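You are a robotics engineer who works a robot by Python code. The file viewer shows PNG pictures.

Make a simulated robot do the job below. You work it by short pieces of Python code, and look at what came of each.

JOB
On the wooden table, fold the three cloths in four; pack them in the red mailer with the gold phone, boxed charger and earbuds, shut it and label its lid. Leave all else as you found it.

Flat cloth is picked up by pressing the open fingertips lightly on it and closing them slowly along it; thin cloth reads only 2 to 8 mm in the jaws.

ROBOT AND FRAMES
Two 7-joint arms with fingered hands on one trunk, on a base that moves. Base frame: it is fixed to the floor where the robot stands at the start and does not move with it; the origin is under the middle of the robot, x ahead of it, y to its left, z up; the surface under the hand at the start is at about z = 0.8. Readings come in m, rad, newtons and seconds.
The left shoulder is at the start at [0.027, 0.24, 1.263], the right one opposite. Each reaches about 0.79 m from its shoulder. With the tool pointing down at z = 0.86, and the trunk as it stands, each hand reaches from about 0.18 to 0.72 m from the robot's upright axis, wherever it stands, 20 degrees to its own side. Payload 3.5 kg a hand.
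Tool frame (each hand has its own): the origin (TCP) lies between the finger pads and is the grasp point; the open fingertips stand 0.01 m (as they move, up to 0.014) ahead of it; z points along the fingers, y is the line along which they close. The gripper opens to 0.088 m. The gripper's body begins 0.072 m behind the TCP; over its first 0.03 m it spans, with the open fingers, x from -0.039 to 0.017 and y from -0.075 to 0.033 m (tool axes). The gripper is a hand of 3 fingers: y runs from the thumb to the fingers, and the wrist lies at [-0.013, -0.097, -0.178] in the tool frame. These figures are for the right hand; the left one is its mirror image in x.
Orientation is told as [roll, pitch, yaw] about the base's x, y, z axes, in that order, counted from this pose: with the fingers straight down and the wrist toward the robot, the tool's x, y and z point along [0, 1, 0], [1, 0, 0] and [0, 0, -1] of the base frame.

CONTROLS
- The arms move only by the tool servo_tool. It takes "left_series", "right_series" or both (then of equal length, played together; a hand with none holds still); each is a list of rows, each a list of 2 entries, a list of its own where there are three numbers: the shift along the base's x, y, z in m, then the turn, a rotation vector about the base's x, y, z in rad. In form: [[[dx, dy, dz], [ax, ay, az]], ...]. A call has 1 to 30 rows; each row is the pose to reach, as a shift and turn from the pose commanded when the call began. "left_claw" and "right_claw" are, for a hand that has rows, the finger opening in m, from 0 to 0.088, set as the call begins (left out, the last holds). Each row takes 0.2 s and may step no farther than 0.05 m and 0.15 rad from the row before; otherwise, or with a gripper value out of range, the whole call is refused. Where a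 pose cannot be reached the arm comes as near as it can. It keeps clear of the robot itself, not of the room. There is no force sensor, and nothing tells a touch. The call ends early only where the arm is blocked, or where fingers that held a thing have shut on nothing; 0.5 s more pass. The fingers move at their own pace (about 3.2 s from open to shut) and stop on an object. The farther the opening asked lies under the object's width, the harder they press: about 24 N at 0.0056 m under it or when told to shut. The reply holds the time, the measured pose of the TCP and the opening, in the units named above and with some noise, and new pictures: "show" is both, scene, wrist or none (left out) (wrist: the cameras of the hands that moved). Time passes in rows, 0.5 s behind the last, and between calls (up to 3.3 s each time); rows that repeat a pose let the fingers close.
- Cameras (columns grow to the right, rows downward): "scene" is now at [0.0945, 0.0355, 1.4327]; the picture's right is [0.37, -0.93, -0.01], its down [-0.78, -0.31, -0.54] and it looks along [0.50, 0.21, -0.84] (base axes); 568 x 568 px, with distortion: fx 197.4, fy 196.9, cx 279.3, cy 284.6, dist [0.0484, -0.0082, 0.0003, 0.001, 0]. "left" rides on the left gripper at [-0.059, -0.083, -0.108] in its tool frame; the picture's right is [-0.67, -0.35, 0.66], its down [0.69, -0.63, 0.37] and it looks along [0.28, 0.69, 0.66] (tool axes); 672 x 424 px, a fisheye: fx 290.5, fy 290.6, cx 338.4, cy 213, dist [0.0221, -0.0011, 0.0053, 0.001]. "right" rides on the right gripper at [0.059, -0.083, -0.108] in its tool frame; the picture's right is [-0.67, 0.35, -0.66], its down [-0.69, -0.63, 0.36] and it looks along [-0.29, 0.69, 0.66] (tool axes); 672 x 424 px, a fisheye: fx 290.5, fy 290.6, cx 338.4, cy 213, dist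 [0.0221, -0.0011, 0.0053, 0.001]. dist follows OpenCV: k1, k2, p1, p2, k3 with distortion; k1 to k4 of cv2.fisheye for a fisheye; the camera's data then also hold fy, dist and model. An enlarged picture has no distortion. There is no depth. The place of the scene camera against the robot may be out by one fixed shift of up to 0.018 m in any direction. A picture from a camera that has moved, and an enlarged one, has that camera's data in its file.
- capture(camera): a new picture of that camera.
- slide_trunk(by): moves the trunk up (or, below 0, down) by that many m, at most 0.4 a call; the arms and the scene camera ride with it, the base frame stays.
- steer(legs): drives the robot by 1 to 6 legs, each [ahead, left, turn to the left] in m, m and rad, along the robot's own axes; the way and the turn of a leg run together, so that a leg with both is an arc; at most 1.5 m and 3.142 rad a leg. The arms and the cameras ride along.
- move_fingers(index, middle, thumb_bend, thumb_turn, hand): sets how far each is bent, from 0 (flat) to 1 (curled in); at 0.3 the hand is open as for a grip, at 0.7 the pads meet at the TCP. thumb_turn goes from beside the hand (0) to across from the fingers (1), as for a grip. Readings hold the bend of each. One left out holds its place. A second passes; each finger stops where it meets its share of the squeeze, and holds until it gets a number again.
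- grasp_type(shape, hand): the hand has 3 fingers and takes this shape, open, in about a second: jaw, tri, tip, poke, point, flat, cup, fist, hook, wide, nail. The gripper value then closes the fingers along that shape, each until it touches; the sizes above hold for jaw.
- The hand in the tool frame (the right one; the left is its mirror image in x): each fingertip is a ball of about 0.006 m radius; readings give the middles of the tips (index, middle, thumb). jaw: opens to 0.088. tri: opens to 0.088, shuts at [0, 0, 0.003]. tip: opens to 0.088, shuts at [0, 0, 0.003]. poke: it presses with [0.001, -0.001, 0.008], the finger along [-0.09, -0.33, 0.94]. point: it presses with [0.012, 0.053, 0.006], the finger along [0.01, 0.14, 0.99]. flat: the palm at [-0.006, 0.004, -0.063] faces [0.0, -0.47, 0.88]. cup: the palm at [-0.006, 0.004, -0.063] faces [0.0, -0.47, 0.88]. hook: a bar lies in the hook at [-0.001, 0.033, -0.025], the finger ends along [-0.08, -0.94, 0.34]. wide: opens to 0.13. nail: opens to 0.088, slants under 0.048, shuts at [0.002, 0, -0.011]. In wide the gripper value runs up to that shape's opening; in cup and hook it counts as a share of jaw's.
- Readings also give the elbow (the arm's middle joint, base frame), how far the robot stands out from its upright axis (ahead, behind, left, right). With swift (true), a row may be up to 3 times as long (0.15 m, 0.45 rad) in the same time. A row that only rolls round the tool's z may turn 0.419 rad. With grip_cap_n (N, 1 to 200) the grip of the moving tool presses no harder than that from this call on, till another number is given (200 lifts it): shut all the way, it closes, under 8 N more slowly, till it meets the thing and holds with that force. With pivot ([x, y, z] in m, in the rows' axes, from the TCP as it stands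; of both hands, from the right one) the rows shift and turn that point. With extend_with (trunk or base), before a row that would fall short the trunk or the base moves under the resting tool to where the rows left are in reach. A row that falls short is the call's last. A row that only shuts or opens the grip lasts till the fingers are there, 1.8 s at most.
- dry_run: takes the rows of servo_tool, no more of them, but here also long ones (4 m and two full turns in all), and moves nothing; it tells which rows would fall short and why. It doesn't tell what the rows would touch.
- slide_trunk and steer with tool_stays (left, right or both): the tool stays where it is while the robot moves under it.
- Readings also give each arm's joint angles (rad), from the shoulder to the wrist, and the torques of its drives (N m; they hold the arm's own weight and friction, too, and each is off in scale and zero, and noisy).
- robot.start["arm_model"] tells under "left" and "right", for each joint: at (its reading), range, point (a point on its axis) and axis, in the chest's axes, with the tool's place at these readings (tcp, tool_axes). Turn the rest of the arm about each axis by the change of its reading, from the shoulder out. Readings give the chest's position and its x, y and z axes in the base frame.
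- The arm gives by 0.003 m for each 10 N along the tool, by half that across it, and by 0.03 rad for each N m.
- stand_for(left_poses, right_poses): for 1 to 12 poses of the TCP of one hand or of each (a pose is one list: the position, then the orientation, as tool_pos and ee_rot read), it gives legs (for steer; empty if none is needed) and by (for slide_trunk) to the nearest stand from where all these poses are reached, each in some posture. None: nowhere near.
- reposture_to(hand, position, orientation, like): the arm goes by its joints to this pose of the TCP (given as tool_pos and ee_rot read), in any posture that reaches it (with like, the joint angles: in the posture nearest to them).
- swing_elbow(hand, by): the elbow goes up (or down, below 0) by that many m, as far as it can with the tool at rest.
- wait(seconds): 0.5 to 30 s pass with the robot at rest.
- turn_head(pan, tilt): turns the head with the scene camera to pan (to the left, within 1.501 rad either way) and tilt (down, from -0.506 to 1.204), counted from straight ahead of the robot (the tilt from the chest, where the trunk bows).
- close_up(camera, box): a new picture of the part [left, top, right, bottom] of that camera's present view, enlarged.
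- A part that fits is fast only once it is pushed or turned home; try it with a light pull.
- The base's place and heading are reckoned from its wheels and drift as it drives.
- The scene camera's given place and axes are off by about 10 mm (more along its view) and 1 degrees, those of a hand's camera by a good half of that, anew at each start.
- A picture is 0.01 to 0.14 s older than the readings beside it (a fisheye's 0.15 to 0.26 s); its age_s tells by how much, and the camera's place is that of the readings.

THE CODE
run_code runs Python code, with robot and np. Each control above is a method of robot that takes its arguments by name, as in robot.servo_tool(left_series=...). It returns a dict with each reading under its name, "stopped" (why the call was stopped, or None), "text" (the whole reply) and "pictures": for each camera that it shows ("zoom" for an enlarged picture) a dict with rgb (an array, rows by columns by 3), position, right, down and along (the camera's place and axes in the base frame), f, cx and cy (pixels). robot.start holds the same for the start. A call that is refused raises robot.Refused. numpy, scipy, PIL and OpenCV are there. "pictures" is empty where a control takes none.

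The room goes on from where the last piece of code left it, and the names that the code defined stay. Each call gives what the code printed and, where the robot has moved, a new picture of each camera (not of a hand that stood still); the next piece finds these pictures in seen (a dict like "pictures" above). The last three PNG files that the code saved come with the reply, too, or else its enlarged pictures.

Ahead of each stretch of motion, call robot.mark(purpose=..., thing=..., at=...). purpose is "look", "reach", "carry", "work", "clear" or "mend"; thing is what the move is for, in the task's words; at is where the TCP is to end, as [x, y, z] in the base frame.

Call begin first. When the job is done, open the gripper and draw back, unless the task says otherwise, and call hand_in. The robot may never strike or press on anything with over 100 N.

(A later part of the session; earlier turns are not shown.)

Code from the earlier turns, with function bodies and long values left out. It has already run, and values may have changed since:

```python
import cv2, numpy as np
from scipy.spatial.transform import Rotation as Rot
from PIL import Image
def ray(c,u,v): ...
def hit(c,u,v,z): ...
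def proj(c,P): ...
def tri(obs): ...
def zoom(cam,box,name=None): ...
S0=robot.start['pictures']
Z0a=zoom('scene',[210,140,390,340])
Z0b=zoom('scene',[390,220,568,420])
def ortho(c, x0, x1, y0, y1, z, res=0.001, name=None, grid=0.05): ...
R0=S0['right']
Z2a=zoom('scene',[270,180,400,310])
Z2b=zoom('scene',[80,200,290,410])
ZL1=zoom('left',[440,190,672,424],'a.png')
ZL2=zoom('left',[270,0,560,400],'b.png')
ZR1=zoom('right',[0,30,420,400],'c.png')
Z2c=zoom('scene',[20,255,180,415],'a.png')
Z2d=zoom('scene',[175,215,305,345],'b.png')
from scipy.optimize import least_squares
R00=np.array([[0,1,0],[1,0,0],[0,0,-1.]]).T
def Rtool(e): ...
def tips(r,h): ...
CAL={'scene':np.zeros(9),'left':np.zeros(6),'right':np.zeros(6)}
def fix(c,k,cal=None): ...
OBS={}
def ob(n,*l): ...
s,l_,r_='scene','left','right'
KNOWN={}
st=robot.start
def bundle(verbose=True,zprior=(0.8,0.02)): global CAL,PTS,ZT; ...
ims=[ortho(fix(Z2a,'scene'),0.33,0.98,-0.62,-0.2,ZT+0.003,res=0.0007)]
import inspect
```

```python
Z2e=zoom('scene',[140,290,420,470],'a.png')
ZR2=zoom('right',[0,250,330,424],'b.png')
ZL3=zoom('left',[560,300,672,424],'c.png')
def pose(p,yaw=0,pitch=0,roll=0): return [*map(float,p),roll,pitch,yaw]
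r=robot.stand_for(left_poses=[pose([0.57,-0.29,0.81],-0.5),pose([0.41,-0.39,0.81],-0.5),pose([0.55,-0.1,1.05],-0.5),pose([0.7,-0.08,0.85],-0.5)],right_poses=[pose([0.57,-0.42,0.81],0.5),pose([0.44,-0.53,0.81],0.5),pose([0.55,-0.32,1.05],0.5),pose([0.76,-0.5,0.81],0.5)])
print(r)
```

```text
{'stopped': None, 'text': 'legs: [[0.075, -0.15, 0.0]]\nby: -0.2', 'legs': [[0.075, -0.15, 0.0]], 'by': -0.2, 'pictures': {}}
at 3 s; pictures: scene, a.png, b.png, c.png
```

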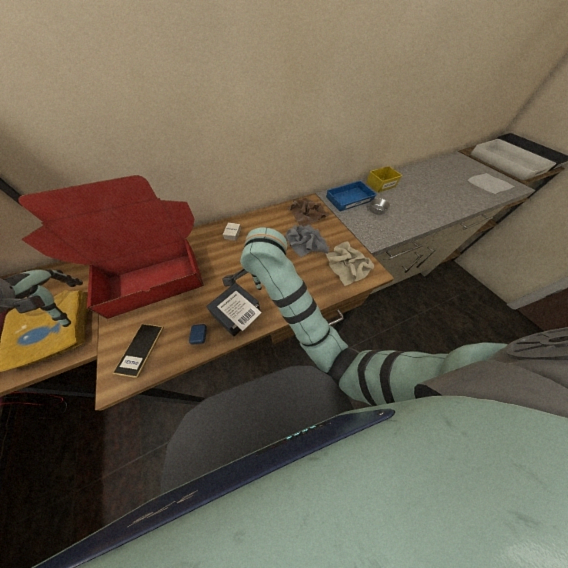

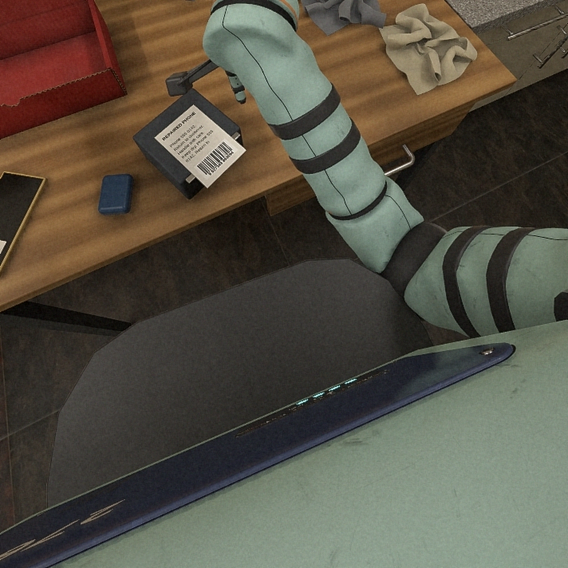

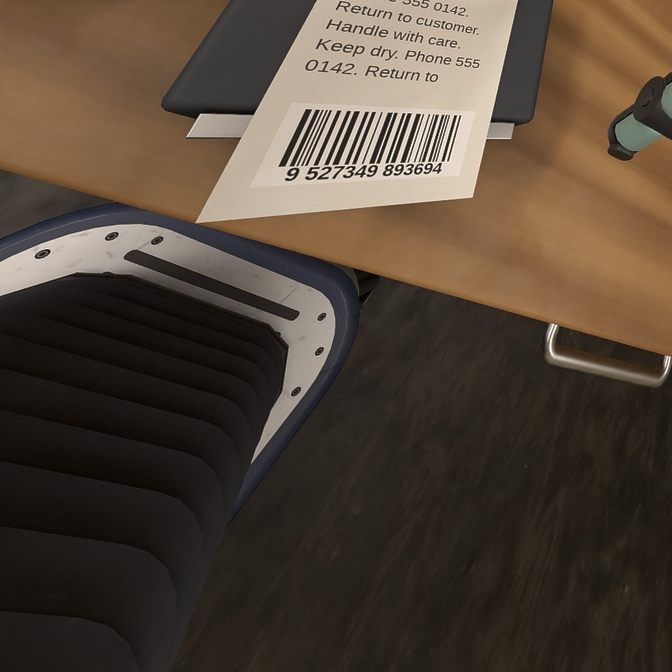

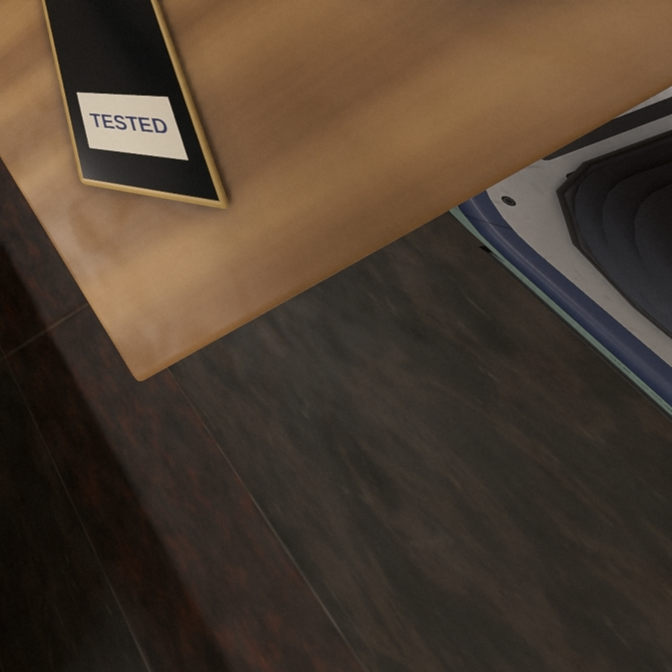

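```python
F=fix
print('handle right bend',tri([(F(Z2e,s),412,162),(F(ZR2,r_),663,380)]))
print('handle root',tri([(F(Z2e,s),404,147),(F(ZR1,r_),330,517)]))
print('handle L', hit(F(ZR2,r_),550,358,0.72))
for z in (0.8,0.9,1.0): print('col front',z,hit(F(Z2e,s),300,262,z),hit(F(Z2e,s),135,323,z),hit(F(S0['scene'],s),262,364,z))
print('bellows foot',tri([(F(ZR2,r_),76,274),(F(ZL3,l_),560,190)]), 'screw', tri([(F(ZR2,r_),42,254),(F(ZL3,l_),509,202)]))
for z in (0.2,0.3): print(z,'base front',hit(F(ZR2,r_),300,258,z),'bellows',hit(F(ZR2,r_),275,330,z),hit(F(ZR2,r_),110,274,z))
AM=robot.start['arm_model']
def fk(h,q):
    m=AM[h]; Rm=np.eye(3); t=np.zeros(3); pts=[]; axs=[]
    for i in range(7):
        p=np.array(m['point'][i]); a=np.array(m['axis'][i]); a=a/np.linalg.norm(a)
        pts.append(Rm@p+t); axs.append(Rm@a)
        Ri=Rot.from_rotvec(a*(q[i]-m['at'][i])).as_matrix()
        t=Rm@(p-Ri@p)+t; Rm=Rm@Ri
    return Rm@np.array(m['tcp'])+t, Rm@np.array(m['tool_axes']).T, np.array(pts), np.array(axs)
def ik(h,p,Rw,q0,chest,CA,it=60):
    pc=CA@(np.array(p)-chest); Rc=CA@Rw; q=np.array(q0,float); rg=np.array(AM[h]['range'])
    for i in range(it):
        t,Rm,pts,axs=fk(h,q)
        U,_,Vt=np.linalg.svd(Rc@Rm.T)
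        e=np.r_[pc-t,0.2*Rot.from_matrix(U@Vt).as_rotvec()]
        if np.linalg.norm(e)<3e-4: break
        J=np.vstack([np.cross(axs,t-pts).T,0.2*axs.T])
        dq=J.T@np.linalg.solve(J@J.T+1e-3*np.eye(6),e); dq*=min(1,0.3/np.abs(dq).max())
        q=np.clip(q+dq,rg[:,0]+0.03,rg[:,1]-0.03)
    return q,np.linalg.norm(e)
CA0=np.array(st['chest axes']); ch0=np.array(st['chest position'])
for dz in (0,-0.1,-0.2):
    print('trunk',dz)
    for yaw in (0,0.6):
      for x in (0.75,0.7,0.65,0.6,0.5,0.4,0.3):
        print(yaw,x,''.join('O' if ik('right',[x,y,0.81],Rtool([0,0,yaw]),st['right_joint angles'],ch0+[0,0,dz],CA0,40)[1]<0.002 else '.' for y in np.arange(0.3,-0.51,-0.1)))
```

```text
handle right bend (array([ 0.31  , -0.3611,  0.7111]), [0.001724706872882089, 0.001724706872882149])
handle root (array([ 0.3304, -0.3472,  0.7325]), [0.003891631875071573, 0.003891631875071509])
handle L [ 0.2973 -0.2284  0.72  ]
col front 0.8 [ 0.1985 -0.0916  0.8   ] [0.1984 0.1411 0.8   ] [0.1857 0.1398 0.8   ]
col front 0.9 [ 0.1832 -0.081   0.9   ] [0.1831 0.1142 0.9   ] [0.1719 0.1232 0.9   ]
col front 1.0 [ 0.1678 -0.0705  1.    ] [0.1677 0.0873 1.    ] [0.1582 0.1066 1.    ]
bellows foot (array([0.1543, 0.1154, 0.2739]), [0.00041804342908000183, 0.0004180434290800118]) screw (array([0.1563, 0.1549, 0.2637]), [0.0003132707956538752, 0.0003132707956538435])
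0.2 base front [ 0.2148 -0.0501  0.2   ] bellows [ 0.1446 -0.0946  0.2   ] [0.1438 0.1038 0.2   ]
0.3 base front [ 0.2302 -0.0466  0.3   ] bellows [ 0.1681 -0.086   0.3   ] [0.1674 0.0896 0.3   ]
trunk 0
0 0.75 .........
0 0.7 .........
0 0.65 .....O...
0 0.6 ...OOOOO.
0 0.5 ..OOOOOOO
0 0.4 ..OOOOOOO
0 0.3 ..OOOOOOO
0.6 0.75 .........
0.6 0.7 .........
0.6 0.65 .........
0.6 0.6 ...OOOO..
0.6 0.5 ..OOOOOOO
0.6 0.4 .OOOOOOOO
0.6 0.3 .OOOOOOOO
trunk -0.1
0 0.75 .........
0 0.7 .........
0 0.65 ...OOOOO.
0 0.6 ...OOOOOO
0 0.5 ..OOOOOOO
0 0.4 ..OOOOOOO
0 0.3 ..OOOOOOO
0.6 0.75 .........
0.6 0.7 .........
0.6 0.65 ....OOO..
0.6 0.6 ..OOOOOO.
0.6 0.5 .OOOOOOOO
0.6 0.4 .OOOOOOOO
0.6 0.3 .OOOOOOOO
trunk -0.2
0 0.75 .........
0 0.7 ....OOO..
0 0.65 ...OOOOOO
0 0.6 ..OOOOOOO
0 0.5 ..OOOOOOO
0 0.4 ..OOOOOOO
0 0.3 ...O...OO
0.6 0.75 .........
0.6 0.7 .........
0.6 0.65 ...OOOOO.
0.6 0.6 ..OOOOOO.
0.6 0.5 .OOOOOOOO
0.6 0.4 .OOOOOOOO
0.6 0.3 ..OO..OOO
at 3 s; pictures: none, as the robot has not moved
```

```python
TH=0.098; RT=Rot.from_euler('z',TH).as_matrix(); OT=np.array([0.076,-0.317,0])
def toB(p): return np.asarray(p,float)@RT.T+OT
def toT(p): return (np.asarray(p,float)-OT)@RT
def camT(c,k):
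    d=fix(c,k); d['position']=toT(d['position'])
    for a in ('right','down','along'): d[a]=d[a]@RT
    return d
def snap(k): return camT(robot.capture(camera=k)['pictures'][k],k)
def zoomT(k,box,name=None): return camT(zoom(k,box,name),k)
def zoomat(k,P,half,name=None):
    # enlarged picture of the region of +-half m round P (table frame)
    c=snap(k); P=np.array(P,float)
    q=proj(c,[P+[a*half,b*half,0] for a in(-1,1) for b in (-1,1)])
    H,W=c['rgb'].shape[:2]
    lo=q.min(0);hi=q.max(0); m=(lo+hi)/2; hw=max((hi-lo).max()/2,20)
    box=[max(0,m[0]-hw),max(0,m[1]-hw),min(W,m[0]+hw),min(H,m[1]+hw)]
    return zoomT(k,box,name)
ST={}
def upd(r,sync=False):
    global LAST
    LAST=r
    for h in ('left','right'):
        if sync or h not in ST:
            ST[h]=[toT(r[h+'_tool_pos']),RT.T@Rtool(r[h+'_ee_rot'])]
    return r
def eulT(Rm): return Rot.from_matrix(Rm@R00.T).as_euler('xyz')
def show(r=None):
    r=r or LAST
    print('t',r['time'],'stopped',r['stopped'],'chest',toT(r['chest position']))
    for h in ('left','right'):
        print(h,'T',toT(r[h+'_tool_pos']),'cmd',ST[h][0],'eul',np.round(eulT(RT.T@Rtool(r[h+'_ee_rot'])),3),'w',r[h+'_width'],'elbow',np.round(toT(r[h+'_elbow']),3),'\n   q',r[h+'_joint angles'],'tau',r[h+'_joint torques'])
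def mark(p,t,at): robot.mark(purpose=p,thing=t,at=[float(x) for x in toB(at)])
# an arc leg: solve for the leg that ends at the stand
x0,y0,h0=st['robot x, y, heading']; dx,dy=OT[0]-x0,OT[1]-y0
a=TH; V=np.array([[np.sin(a)/a,-(1-np.cos(a))/a],[(1-np.cos(a))/a,np.sin(a)/a]]); leg=np.linalg.solve(V,[dx,dy]); print(leg)
mark('reach','three cloths',[0.43,-0.07,0.97])
r=upd(robot.steer(legs=[[float(leg[0]),float(leg[1]),TH]]),True); print(r['robot x, y, heading'],r['stands out']); show()
```

```text
[ 0.0567 -0.3214]
[0.0665, -0.3104, 0.097] [0.5, 0.23, 0.48, 0.3]
t 6.6 stopped None chest [-0.0224  0.0088  1.2633]
left T [0.4302 0.3233 1.0326] cmd [0.4302 0.3233 1.0326] eul [ 0.     0.002 -0.005] w 0.0876 elbow [0.122 0.42  1.035] 
   q [0.281, 0.623, 0.082, 2.169, 1.288, -2.112, 1.068] tau [6.82, 7.22, 2.84, 2.87, 0.02, 0.14, -0.11]
right T [ 0.4255 -0.0665  0.971 ] cmd [ 0.4255 -0.0665  0.971 ] eul [-0.002  0.004 -0.006] w 0.0876 elbow [ 0.127 -0.197  0.983] 
   q [0.335, -0.054, -0.394, 2.023, 0.503, -2.133, 1.145] tau [6.1, -3.06, 0.34, 3.41, -0.15, 0.15, 0.0]
at 7 s; pictures: scene, right, left
```

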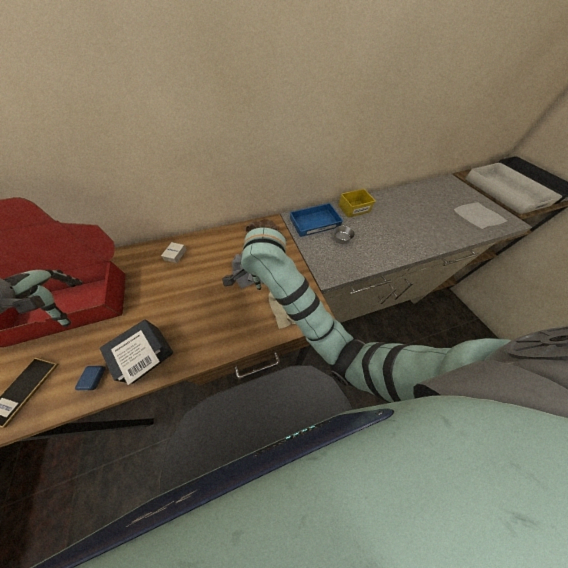

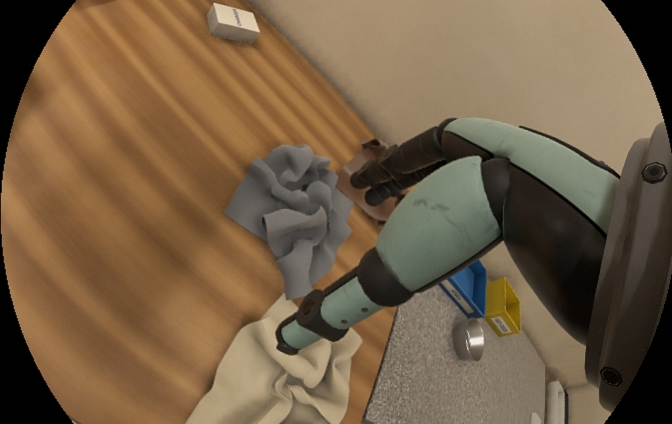

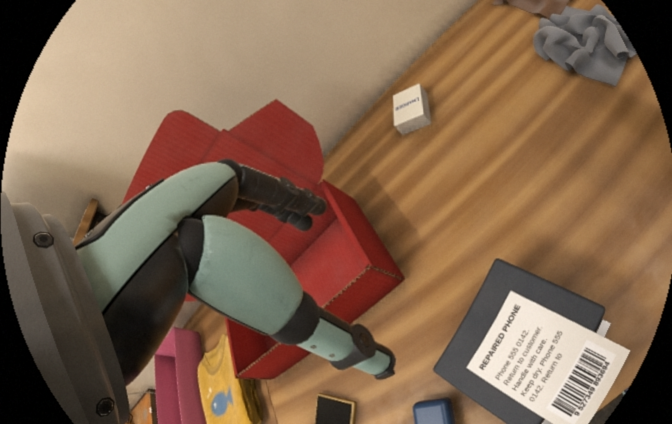

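```python
R1raw=seen['right'];L1raw=seen['left'];S3raw=seen['scene']
ZR3=zoom('right',[215,135,375,305],'a.png')
ZR4=zoom('right',[150,270,380,424],'b.png')
ZL4=zoom('left',[500,0,660,110],'c.png')
```

```text
at 7 s; pictures: a.png, b.png, c.png
```

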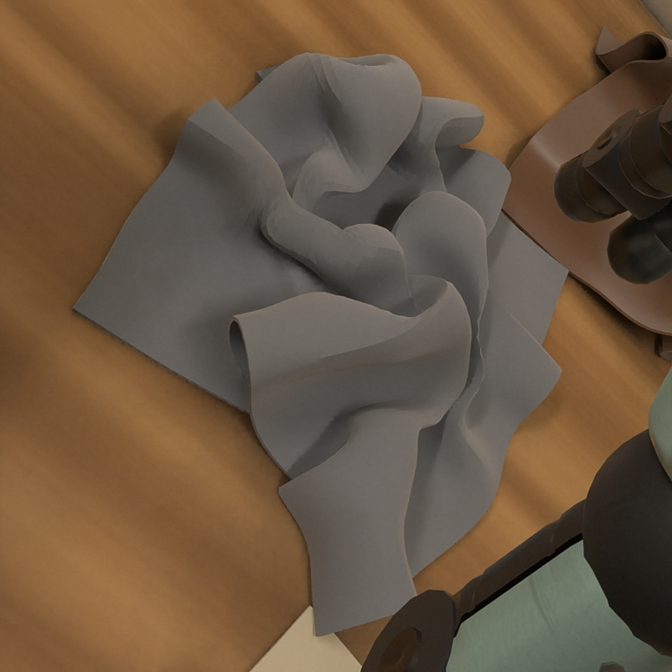

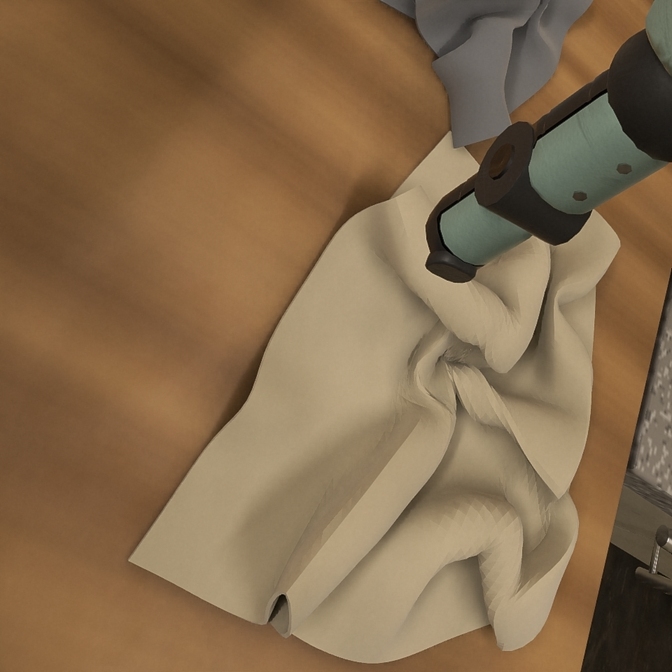

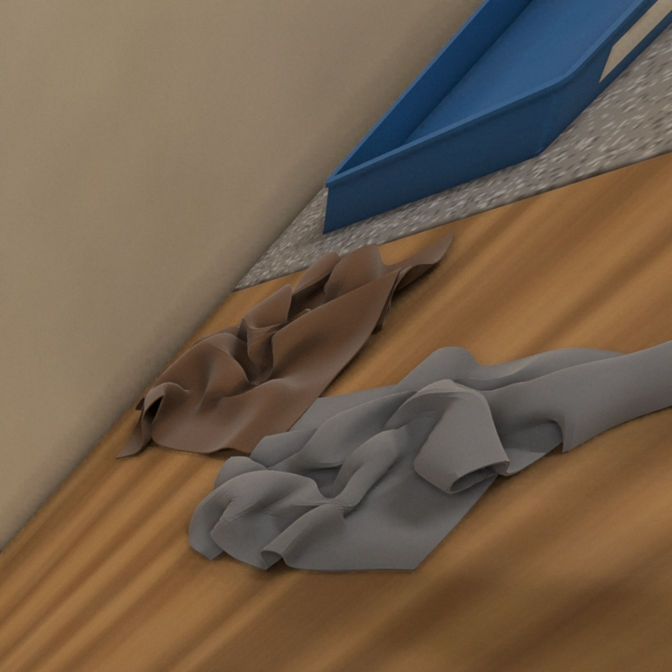

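```python
STAND={}  # id(picture)->stand index; pictures not listed belong to stand 0
NST=1; DRIFT={0:np.zeros(3)}
def reg(*cs):
    for c in cs: STAND[id(c)]=NST
reg(R1raw,L1raw,S3raw,ZR3,ZR4,ZL4)
def moved(d,dr):
    Rm=Rot.from_euler('z',dr[2]).as_matrix(); d=dict(d); d['position']=Rm@d['position']+[dr[0],dr[1],0]
    for a in ('right','down','along'): d[a]=Rm@d[a]
    return d
ZOBS=[]
def bundle(verbose=True):
    global CAL,PTS,ZT,DRIFT
    names=list(OBS); P0=[]
    for n in names:
        if n in PTS: P0.append(PTS[n]); continue
        if n in KNOWN: P0.append(KNOWN[n]); continue
        c,k,u,v=OBS[n][0]; P0.append(hit(fix(c,k),u,v,0.81))
    nd=3*NST
    x0=np.r_[CAL['scene'],CAL['left'],CAL['right'],ZT,np.ravel([DRIFT.get(i,np.zeros(3)) for i in range(NST)]),np.ravel(P0)]
    def res(x,det=False):
        cal={'scene':x[:9],'left':x[9:15],'right':x[15:21]}; zt=x[21]; D=np.vstack([x[22:22+nd].reshape(-1,3),np.zeros(3)]); P=x[22+nd:].reshape(-1,3); o=[];dd={};cache={}
        for n,p in zip(names,P):
            e=[]
            for c,k,u,v in OBS[n]:
                si=STAND.get(id(c),0)
                if id(c) not in cache: cache[id(c)]=moved(fix(c,k,cal),D[si])
                e.append((proj(cache[id(c)],p)-[u,v])/(3 if n in KNOWN else 1.5))
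            dd[n]=np.abs(e).max(1)*1.5; o+=list(np.ravel(e))
            if n.startswith('T_'): o.append((p[2]-zt)/0.0015)
            if n in KNOWN: o+=list((p-(Rot.from_euler('z',D[si][2]).as_matrix()@KNOWN[n]+[D[si][0],D[si][1],0]))/0.002)
        o+=list(x[:3]/0.012)+list(x[3:6]/[0.007,0.007,0.012])+list(x[6:9]/0.009)
        for i in (9,15): o+=list(x[i:i+3]/0.007)+list(x[i+3:i+6]/[0.004,0.004,0.006])
        o+=list(x[22:22+nd]/0.01); o.append((zt-0.8)/0.02)
        for z,sd in ZOBS: o.append((zt-z)/sd)
        return dd if det else np.array(o)
    sol=least_squares(res,x0,loss='soft_l1',x_scale=0.01,max_nfev=25); x=sol.x
    CAL={'scene':x[:9],'left':x[9:15],'right':x[15:21]}; ZT=x[21]; PTS=dict(zip(names,x[22+nd:].reshape(-1,3))); DRIFT=dict(enumerate(x[22:22+nd].reshape(-1,3)))
    if verbose:
        dd=res(x,True)
        for n in names: print(n,toT(PTS[n]),np.round(dd[n],1))
    sd=np.sqrt(np.diag(np.linalg.inv(sol.jac.T@sol.jac)))
    print(CAL,'ZT',ZT,'+-',sd[21],DRIFT)
ob('T_G1',(ZR3,r_,74,309),(ZL4,l_,416,570),(Z2a,s,138,334))
ob('G2',(ZR3,r_,315,636),(ZR4,r_,454,148),(Z2a,s,255,318))
ob('T_G3',(ZR3,r_,568,270),(ZL4,l_,318,398),(Z2a,s,178,192))
ob('T_beigeA',(ZR4,r_,129,560))
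ob('T_beigeB',(ZR3,r_,311,605),(ZR4,r_,449,130),(Z2a,s,247,320))
ob('brFL',(ZL4,l_,116,459),(Z2a,s,78,120)); ob('brNR',(ZL4,l_,453,233),(Z2a,s,263,148))
for n,p in zip(['lbTL','lbTR','lbBR'],[(512,291),(580,316),(629,349)]): ob(n,(L1raw,l_,*p)) if n!='lbTR' else None
ob('T_bxFRb',(L1raw,l_,403,279))
bundle()
ortho(camT(ZR3,'right'),0.4,0.72,-0.2,0.1,ZT+0.002,res=0.0005,name='a.png')
Z3a=zoomT('scene',[100,215,300,400],'b.png')
```

```text
phFL [0.4545 0.5763 0.8112] [1.4 1.4 0.2 0.3 0.4]
phFR [0.4156 0.517  0.8145] [0.9 0.4 0.7 0.  0.1]
phNL [0.3329 0.6571 0.8115] [0.3 0.6 0.2 0.2 0.8]
phNR [0.2956 0.5982 0.8134] [0.3 0.4 0.3 0.6 0.5]
lbTL [0.3765 0.3382 0.8818] [ 1.8  2.4  0.3  1.   1.  76.2]
lbTR [0.4135 0.2697 0.869 ] [0.9 1.  0.5 0.7 0.1]
lbBL [0.2737 0.2943 0.8755] [0.6 0.4 0.2 0.2 0.1]
lbBR [0.3039 0.2239 0.8753] [0.2 1.3 1.  0.2 1.4 0.3]
T_bxFRb [0.5247 0.3696 0.8051] [0.7 1.5 0.4 0.3 1.1 1.4 1.6]
T_bxFLb [0.5231 0.6748 0.8049] [0.6 0.2 1.1 0.5 0.8]
bxFRt [0.5232 0.3694 0.8853] [2.3 0.9 0.2 1.5 0.2]
bxFLt [0.5154 0.6697 0.8914] [0.5 0.2 0.4 0.5 0.5]
T_tabFL [0.2609 0.6986 0.8047] [0.6 0.8 0.5 1.9]
T_tabFR [ 0.2631 -0.2883  0.8049] [0.9 0.5 1.4]
chNL [0.7262 0.2354 0.8281] [2.2 1.3 0.1]
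chFL [0.7893 0.1935 0.8282] [0.4 0.3 0.2]
chFR [0.7596 0.1479 0.8273] [0.7 0.4 0.3]
chNR [0.6959 0.1895 0.8286] [0.7 0.5 0.6]
T_beigeA [ 0.3085 -0.0999  0.8061] [1.8 0.5 1.  0.4]
K_thL [0.3694 0.6015 1.0327] [0.4 0.3 1.1 0.9]
K_thR [0.329  0.2128 0.9701] [0.3 0.8 0.8 0.6]
T_G1 [ 0.4965 -0.0198  0.8055] [0.2 0.2 2. ]
G2 [ 0.4606 -0.1212  0.8199] [0.4 0.9 1.8]
T_G3 [ 0.6554 -0.148   0.8052] [0.2 0.6 1.8]
T_beigeB [ 0.4736 -0.1217  0.8051] [0.6 1.2 0.6]
brFL [ 0.8123 -0.1098  0.7977] [0. 0.]
brNR [ 0.6705 -0.2617  0.8139] [0.4 0.8]
{'scene': array([-0.0066, -0.0155, -0.013 , -0.0008,  0.0048,  0.0028,  0.01  , -0.0001, -0.0065]), 'left': array([-0.009 ,  0.    , -0.0003, -0.0005, -0.0072,  0.0035]), 'right': array([-0.0099,  0.0015,  0.0062, -0.0012,  0.0081,  0.009 ])} ZT 0.8051726649867808 +- 0.004814138368151732 {0: array([ 0.0009, -0.0015,  0.0005])}
at 7 s; pictures: a.png, b.png
```

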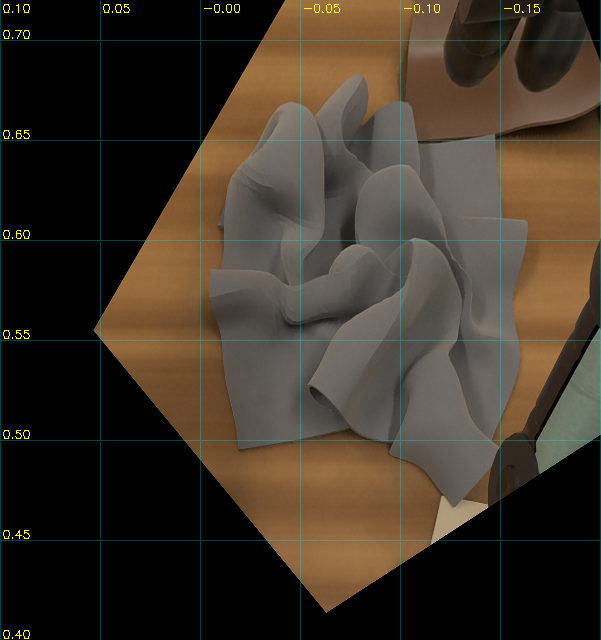

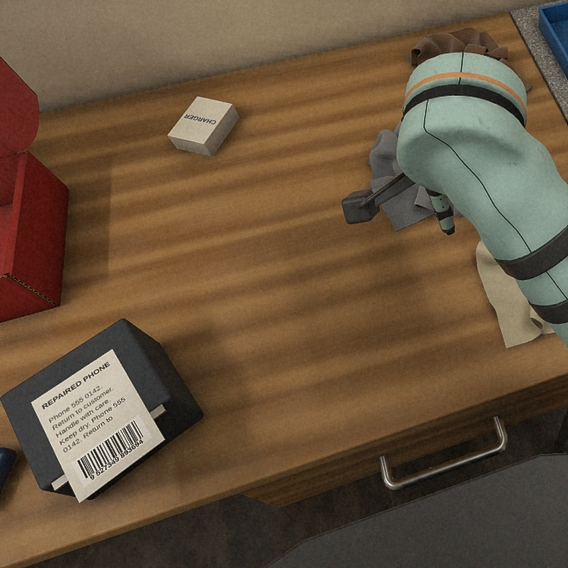

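```python
OBS['lbTL'].pop(); bundle(False)
from scipy.interpolate import PchipInterpolator
HS=('left','right')
def cur(h): return np.r_[ST[h][0],eulT(ST[h][1])]
def W(p,yaw=None,pitch=0,roll=0): return [*p,roll,pitch,yaw]
def plan(wp,v=0.035,w=0.12,ease=0.6,nmin=1):
    K={}
    for h,l in wp.items():
        a=[cur(h)]
        for x in l:
            x=list(x)
            if len(x)==3: x=x+list(a[-1][3:])
            if x[5] is None: x[5]=a[-1][5]
            a.append(np.array(x,float))
        K[h]=np.array(a)
    n=len(next(iter(K.values())))
    d=np.zeros(n-1)+1e-3
    for h,a in K.items():
        assert len(a)==n
        for i in range(n-1):
            ang=(Rot.from_euler('xyz',a[i+1,3:])*Rot.from_euler('xyz',a[i,3:]).inv()).magnitude()
            vv=v[i] if hasattr(v,'__len__') else v
            d[i]=max(d[i],np.linalg.norm(a[i+1,:3]-a[i,:3])/vv,ang/w)
    S=np.r_[0,np.cumsum(d)]; N=max(nmin,int(np.ceil(S[-1]*(1+0.25*ease)-0.05)))
    while True:
        t=np.arange(1,N+1)/N; t=(1-ease)*t+ease*(3*t**2-2*t**3)
        out={h:PchipInterpolator(S,a)(t*S[-1]) for h,a in K.items()}; ok=True
        for h,o in out.items():
            f=np.vstack([K[h][0],o]); rr=Rot.from_euler('xyz',f[:,3:])
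            if np.linalg.norm(np.diff(f[:,:3],axis=0),axis=1).max()>0.048 or (rr[1:]*rr[:-1].inv()).magnitude().max()>0.145: ok=False
        if ok: return out
        N+=1
def series(h,rows):
    p0,R0_=ST[h]
    return [[[float(x) for x in RT@(o[:3]-p0)],[float(x) for x in RT@Rot.from_matrix(Rtool(o[3:])@R0_.T).as_rotvec()]] for o in rows]
def play(out,lc=None,rc=None,**kw):
    N=len(next(iter(out.values())))
    for i in range(0,N,30):
        a=dict(kw)
        for h,o in out.items():
            a[h+'_series']=series(h,o[i:i+30]); c=lc if h=='left' else rc
            if c is not None: a[h+'_claw']=float(c)
        r=upd(robot.servo_tool(**a))
        if r['stopped']:
            print('STOPPED',r['stopped']); print(r['text'][:600])
            for h in out: ST[h]=[toT(r[h+'_tool_pos']),RT.T@Rtool(r[h+'_ee_rot'])]
            raise RuntimeError('stopped')
        for h,o in out.items():
            e=o[i:i+30][-1]; ST[h]=[e[:3].copy(),Rtool(e[3:])]
    return r
def go(L=None,R=None,v=0.035,w=0.12,lc=None,rc=None,hold=0,ease=0.6,nmin=1,dry=False,**kw):
    wp={h:l for h,l in (('left',L),('right',R)) if l is not None}
    out=plan(wp,v,w,ease,nmin)
    if hold: out={h:np.vstack([o]+[o[-1]]*hold) for h,o in out.items()}
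    if dry:
        N=len(next(iter(out.values()))); idx=np.unique(np.linspace(0,N-1,min(N,30)).round().astype(int))
        t=robot.dry_run(**{h+'_series':series(h,o[idx]) for h,o in out.items()})['text']; print(N,'rows:',t); return t
    return play(out,lc,rc,**kw)
def tipsT(h,r=None): return toT(tips(r or LAST,h))
mark('reach','grey cloth',[0.513,-0.036,0.83])
upd(robot.slide_trunk(by=-0.09),True); show()
dL=np.array([np.cos(-0.78),np.sin(-0.78),0]); G1=np.array([0.4965,-0.0198,0])
PL=G1+0.024*dL; print(PL)
Lw=[W([0.47,0.15,0.925],-0.4),W([PL[0],PL[1],0.835],-0.78)]; Rw=[W([0.41,-0.17,0.92],0.25),W([0.41,-0.21,0.93],0.5)]
go(Lw,Rw,dry=True)
```

```text
{'scene': array([-0.0061, -0.014 , -0.0124, -0.0014,  0.0048,  0.0024,  0.0097,  0.0002, -0.0063]), 'left': array([-0.0076, -0.0008, -0.0001, -0.0003, -0.0068,  0.0039]), 'right': array([-0.0105,  0.0012,  0.0062, -0.0012,  0.0078,  0.0086])} ZT 0.8046480277269651 +- 0.004817214270283155 {0: array([ 0.0006, -0.0003,  0.0006])}
t 8.3 stopped None chest [0.0005 0.0104 1.1727]
left T [0.4296 0.3241 0.9434] cmd [0.4296 0.3241 0.9434] eul [ 0.002  0.004 -0.005] w 0.0876 elbow [0.121 0.526 1.074] 
   q [0.321, 1.236, -0.209, 2.264, 1.312, -1.592, 1.309] tau [5.83, 8.82, 4.32, 1.16, -0.23, 0.1, -0.11]
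right T [ 0.4248 -0.0648  0.8825] cmd [ 0.4248 -0.0648  0.8825] eul [-0.005  0.    -0.005] w 0.0876 elbow [ 0.178 -0.263  0.9  ] 
   q [0.489, 0.199, -0.565, 2.122, 0.778, -2.29, 1.539] tau [5.58, -0.36, 2.22, 2.97, -0.21, 0.08, -0.12]
[ 0.5136 -0.0367  0.    ]
13 rows: every row is in reach
left fingertips at the last pose, as now bent (base frame): [[0.625, -0.339, 0.834], [0.635, -0.329, 0.833], [0.551, -0.272, 0.834]]
right fingertips at the last pose, as now bent (base frame): [[0.542, -0.456, 0.928], [0.551, -0.467, 0.927], [0.463, -0.516, 0.929]]
at 8 s; pictures: scene, right, left
```

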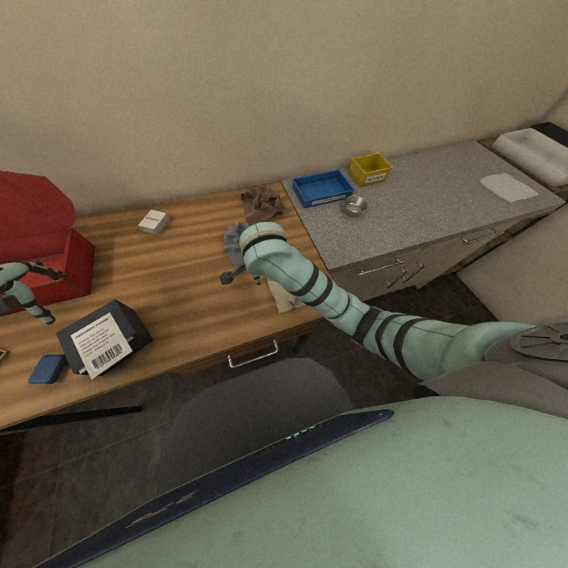

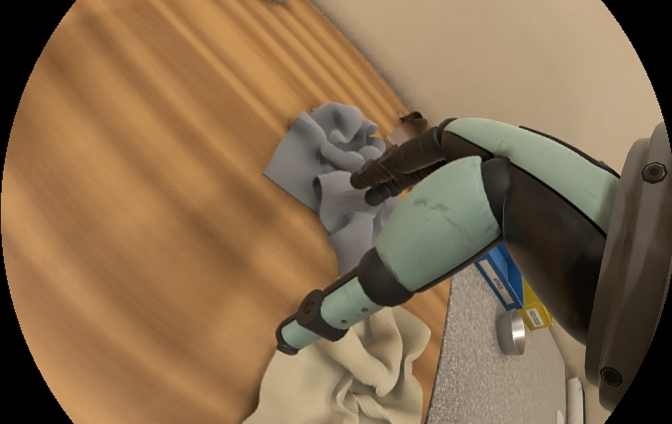

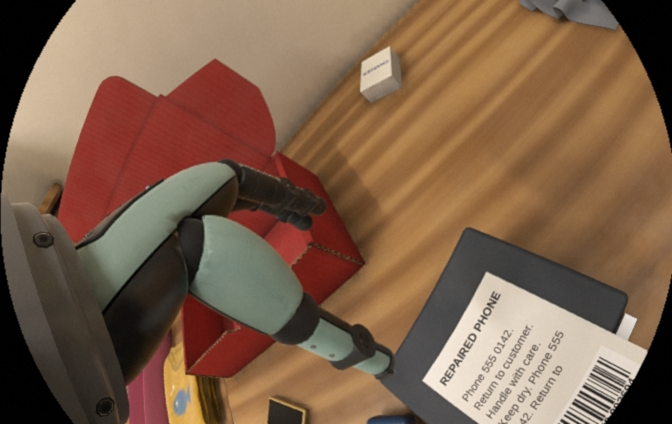

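```python
ZR5=zoom('right',[245,90,395,240]); reg(ZR5); S4z=zoom('scene',[215,170,325,280]); reg(S4z)
Image.fromarray(ZR5['rgb']).save('a.png');Image.fromarray(S4z['rgb']).save('b.png')
go(Lw,Rw,lc=0.032,rc=0.04); show(); print(LAST['left_fingertips'],tipsT('left'))
ZL6=zoom('left',[270,220,390,340],'c.png'); reg(ZL6); RL6=LAST
```

```text
t 12.1 stopped None chest [0.0016 0.0081 1.1716]
left T [ 0.5129 -0.0373  0.8351] cmd [ 0.5136 -0.0367  0.835 ] eul [-0.005 -0.003 -0.78 ] w 0.0322 elbow [0.292 0.28  0.987] 
   q [0.942, 0.325, -0.862, 1.484, 1.021, -1.307, 0.674] tau [11.7, 1.9, 3.91, 3.77, 0.02, 0.2, -0.09]
right T [ 0.4098 -0.2113  0.9305] cmd [ 0.41 -0.21  0.93] eul [ 0.003 -0.003  0.501] w 0.0392 elbow [ 0.14  -0.395  0.933] 
   q [0.34, 0.607, -0.052, 2.302, 1.447, -2.04, 0.824] tau [5.42, 5.36, 3.18, 2.17, -0.01, 0.21, -0.06]
[[-0.0048, 0.0216, 0.0027], [0.0091, 0.0223, 0.0028], [-0.0004, -0.0232, 0.0023]] [[ 0.5249 -0.0559  0.8325]
 [ 0.5352 -0.0465  0.8323]
 [ 0.4961 -0.0212  0.8327]]
at 12 s; pictures: scene, right, left, a.png, b.png, c.png
```

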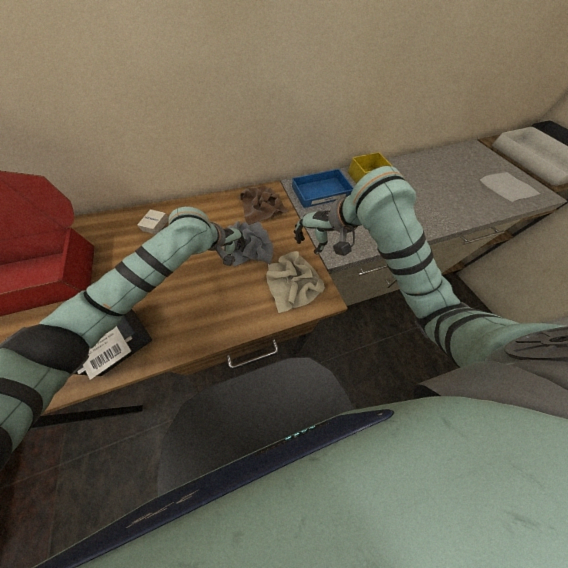

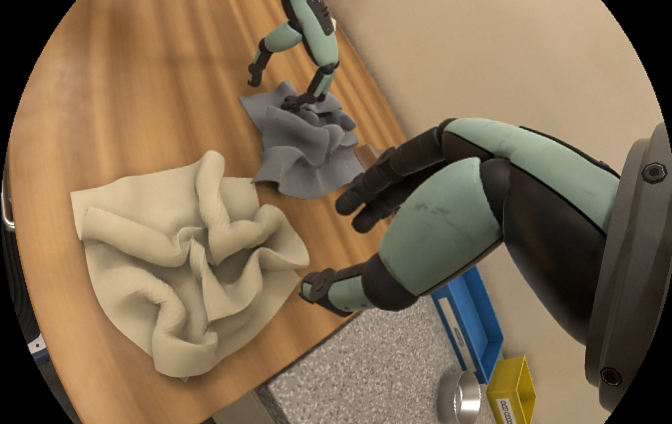

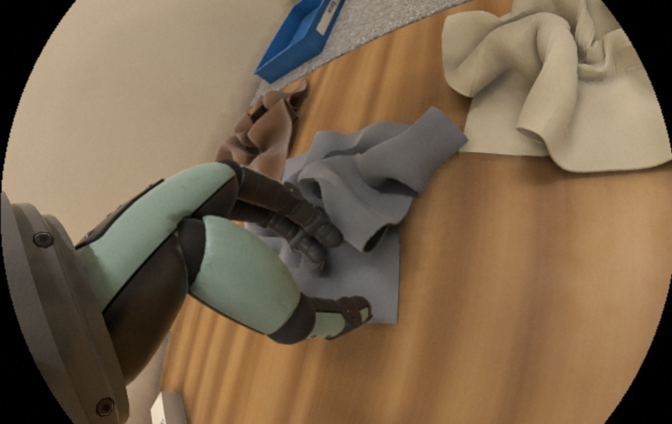

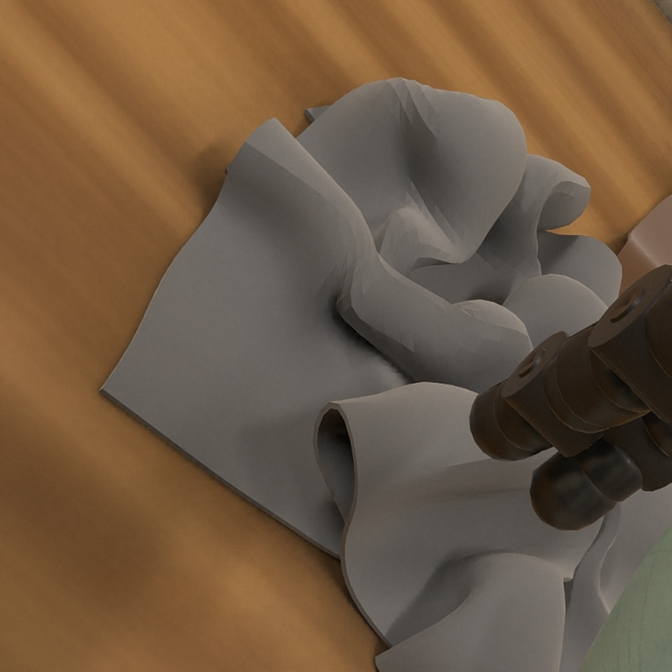

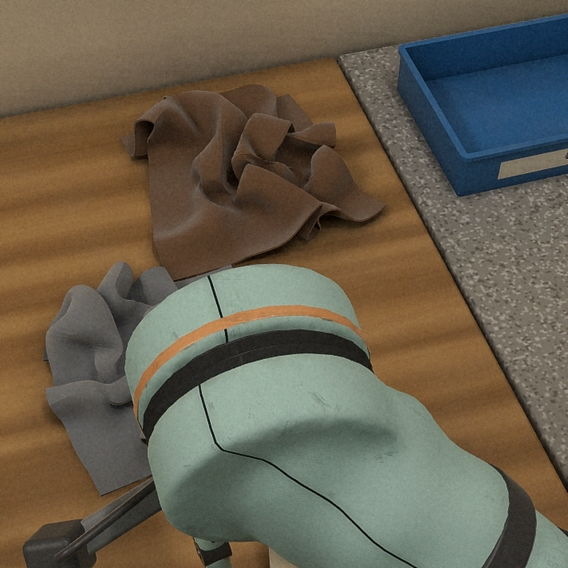

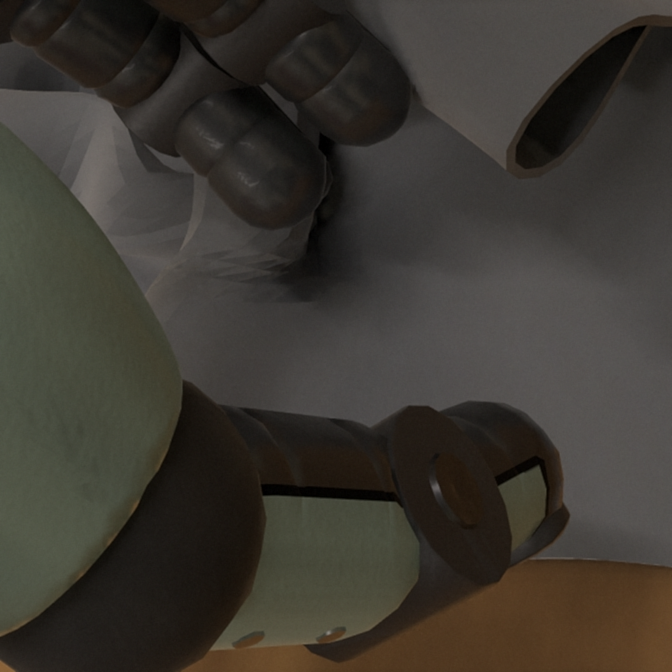

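```python
L6=seen['left'];R6=seen['right'];reg(L6,R6)
ZL7=zoom('left',[340,90,510,340],'a.png'); ZR7=zoom('right',[60,50,380,260],'b.png'); ZS7=zoom('scene',[205,175,335,315],'c.png'); reg(ZL7,ZR7,ZS7)
```

```text
at 12 s; pictures: a.png, b.png, c.png
```

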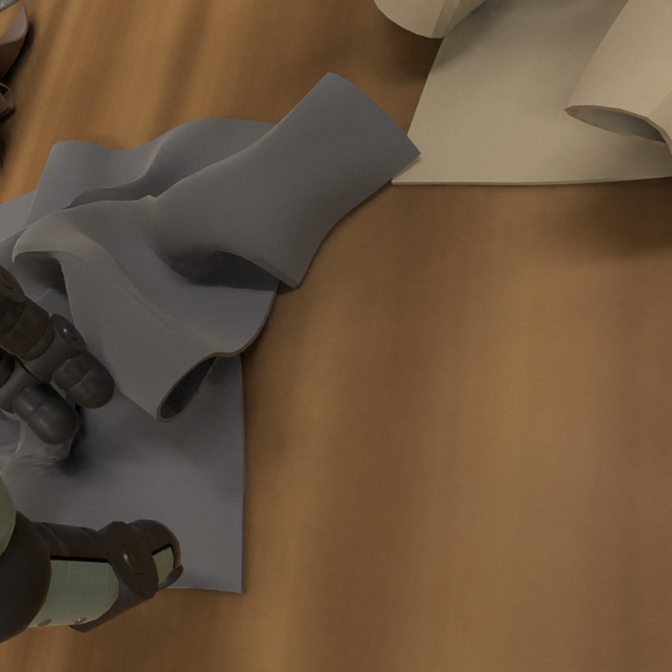

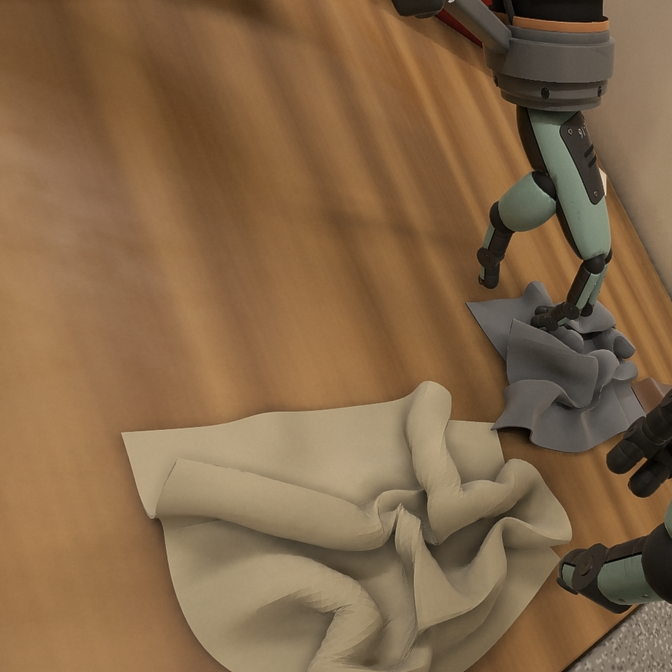

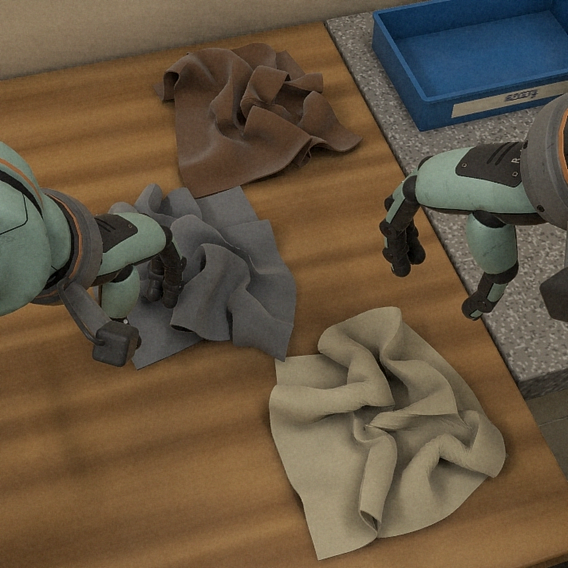

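```python
ob('T_G1',(ZR5,r_,100,391),(ZL7,l_,242,592),(ZR7,r_,466,303),(ZS7,s,137,370),(S4z,s,101,495))
ob('G2',(ZL7,l_,421,153),(ZR7,r_,492,431),(ZS7,s,284,362))
ob('T_beigeB',(ZL7,l_,391,181),(ZS7,s,274,359))
ob('T_beigeA',(ZR7,r_,121,433),(ZS7,s,318,560))
ob('T_G3',(ZS7,s,240,186))
ob('loop',(ZL7,l_,160,419),(ZR7,r_,511,320),(ZS7,s,169,324),(ZR5,r_,332,402))
ob('brNR',(ZS7,s,363,141),(S4z,s,386,205))
tp=tips(RL6,'left')
ob('K_i6',(ZL7,l_,92,387),(ZR7,r_,538,322)); KNOWN['K_i6']=tp[0]
ob('K_m6',(ZL7,l_,56,422)); KNOWN['K_m6']=tp[1]
ob('K_t6',(ZL7,l_,157,545),(ZR7,r_,489,281)); KNOWN['K_t6']=tp[2]
tp=tips(RL6,'right')
ob('K_ri6',(ZR7,r_,621,459)); KNOWN['K_ri6']=tp[0]
ob('K_rt6',(ZR7,r_,574,573),(ZS7,s,471,310)); KNOWN['K_rt6']=tp[2]
bundle()
```

```text
phFL [0.4517 0.5788 0.8082] [1.6 1.3 0.3 0.3 0.3]
phFR [0.4126 0.5192 0.8114] [0.7 0.3 0.9 0.2 0.3]
phNL [0.3297 0.6598 0.8086] [0.5 0.6 0.2 0.2 0.8]
phNR [0.2922 0.6007 0.8105] [0.3 0.4 0.3 0.6 0.6]
lbTL [0.3715 0.3392 0.8831] [2.2 2.2 0.4 0.2 0.3]
lbTR [0.4085 0.2711 0.8698] [0.7 0.8 0.3 0.8 0.1]
lbBL [0.2702 0.2955 0.8741] [0.6 0.4 0.2 0.1 0.2]
lbBR [0.3007 0.2248 0.8728] [0.1 1.1 1.1 0.6 0.9 0.8]
T_bxFRb [0.522  0.3715 0.8022] [0.7 1.4 0.3 0.5 0.7 0.9 1.3]
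T_bxFLb [0.5207 0.6777 0.8019] [0.9 0.3 1.1 0.6 1. ]
bxFRt [0.5202 0.3711 0.8831] [2.4 0.7 0.3 2.3 0.2]
bxFLt [0.5126 0.6723 0.8889] [0.6 0.3 0.3 0.5 0.6]
T_tabFL [0.2574 0.7015 0.8017] [0.6 0.7 0.6 2. ]
T_tabFR [ 0.2606 -0.2892  0.8015] [0.8 0.2 2. ]
chNL [0.724  0.2369 0.825 ] [2.2 1.4 0.2]
chFL [0.7871 0.195  0.8252] [0.5 0.3 0.3]
chFR [0.7575 0.1492 0.8241] [0.8 0.3 0.5]
chNR [0.6938 0.1908 0.8253] [0.7 0.7 0.8]
T_beigeA [ 0.306  -0.0998  0.8041] [0.8 0.8 0.4 1.  1.2 1.1]
K_thL [0.3654 0.6025 1.032 ] [0.4 0.3 1.  1.1]
K_thR [0.3256 0.2144 0.9694] [0.1 0.9 0.7 0.8]
T_G1 [ 0.4934 -0.0186  0.8024] [4.5 1.  2.7 1.7 0.9 0.6 0.8 1.1]
G2 [ 0.4645 -0.1265  0.8042] [1.1 0.6 3.  0.4 1.6 0.2]
T_G3 [ 0.6529 -0.1468  0.8023] [0.1 0.6 2.1 0.8]
T_beigeB [ 0.4716 -0.1215  0.802 ] [0.6 1.3 1.  1.2 1.2]
brFL [ 0.8098 -0.1086  0.7949] [0.1 0.1]
brNR [ 0.6727 -0.2678  0.806 ] [0.5 1.9 1.7 1.4]
loop [ 0.5064 -0.0503  0.8288] [2.8 1.6 0.7 7.3]
K_i6 [ 0.5253 -0.056   0.8332] [0.1 0.4]
K_m6 [ 0.5355 -0.0466  0.8327] [0.1]
K_t6 [ 0.496  -0.0238  0.8332] [0.4 0.7]
K_ri6 [ 0.4313 -0.194   0.9271] [0.6]
K_rt6 [ 0.3866 -0.2231  0.9276] [0.2 0.6]
{'scene': array([-0.0084, -0.0177, -0.0153, -0.0006,  0.0037,  0.0038,  0.0066, -0.0018, -0.0066]), 'left': array([-0.0101, -0.0044,  0.0004,  0.0028, -0.0046,  0.0022]), 'right': array([-0.0063, -0.0043,  0.0071, -0.0022,  0.0115,  0.0091])} ZT 0.8021945281203474 +- 0.0018643447325777027 {0: array([-0.    ,  0.0008, -0.0014])}
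at 12 s; pictures: none, as the robot has not moved
```

```python
mark('reach','grey cloth',[0.5155,-0.032,0.809])
def stat(h):
    r=LAST; print('z cmd %.4f meas %.4f'%(ST[h][0][2],r[h+'_tool_pos'][2]),'w',r[h+'_width'],'tips',r[h+'_fingertips'],'tau',r[h+'_joint torques'],'eul',np.round(eulT(RT.T@Rtool(r[h+'_ee_rot'])),3))
go([W([0.5155,-0.032,0.828],-0.55),W([0.5155,-0.032,0.811],-0.55)],v=0.01); stat('left')
go([W([0.5155,-0.032,0.8085],-0.55)],v=0.01); stat('left')
z=zoom('left',[310,200,430,340],'a.png'); z=zoom('right',[215,50,335,150],'b.png')
```

```text
z cmd 0.8110 meas 0.8117 w 0.0322 tips [[-0.0048, 0.0216, 0.0027], [0.0091, 0.0223, 0.0028], [-0.0004, -0.0232, 0.0023]] tau [11.12, 0.92, 3.63, 4.17, -0.08, 0.17, -0.1] eul [-0.004 -0.007 -0.552]
z cmd 0.8085 meas 0.8109 w 0.0324 tips [[-0.0048, 0.0216, 0.0027], [0.0091, 0.0223, 0.0028], [-0.0004, -0.0232, 0.0023]] tau [9.54, 0.22, 2.1, 2.7, 0.16, 0.08, -0.11] eul [-0.005 -0.009 -0.552]
at 14 s; pictures: scene, left, a.png, b.png
```

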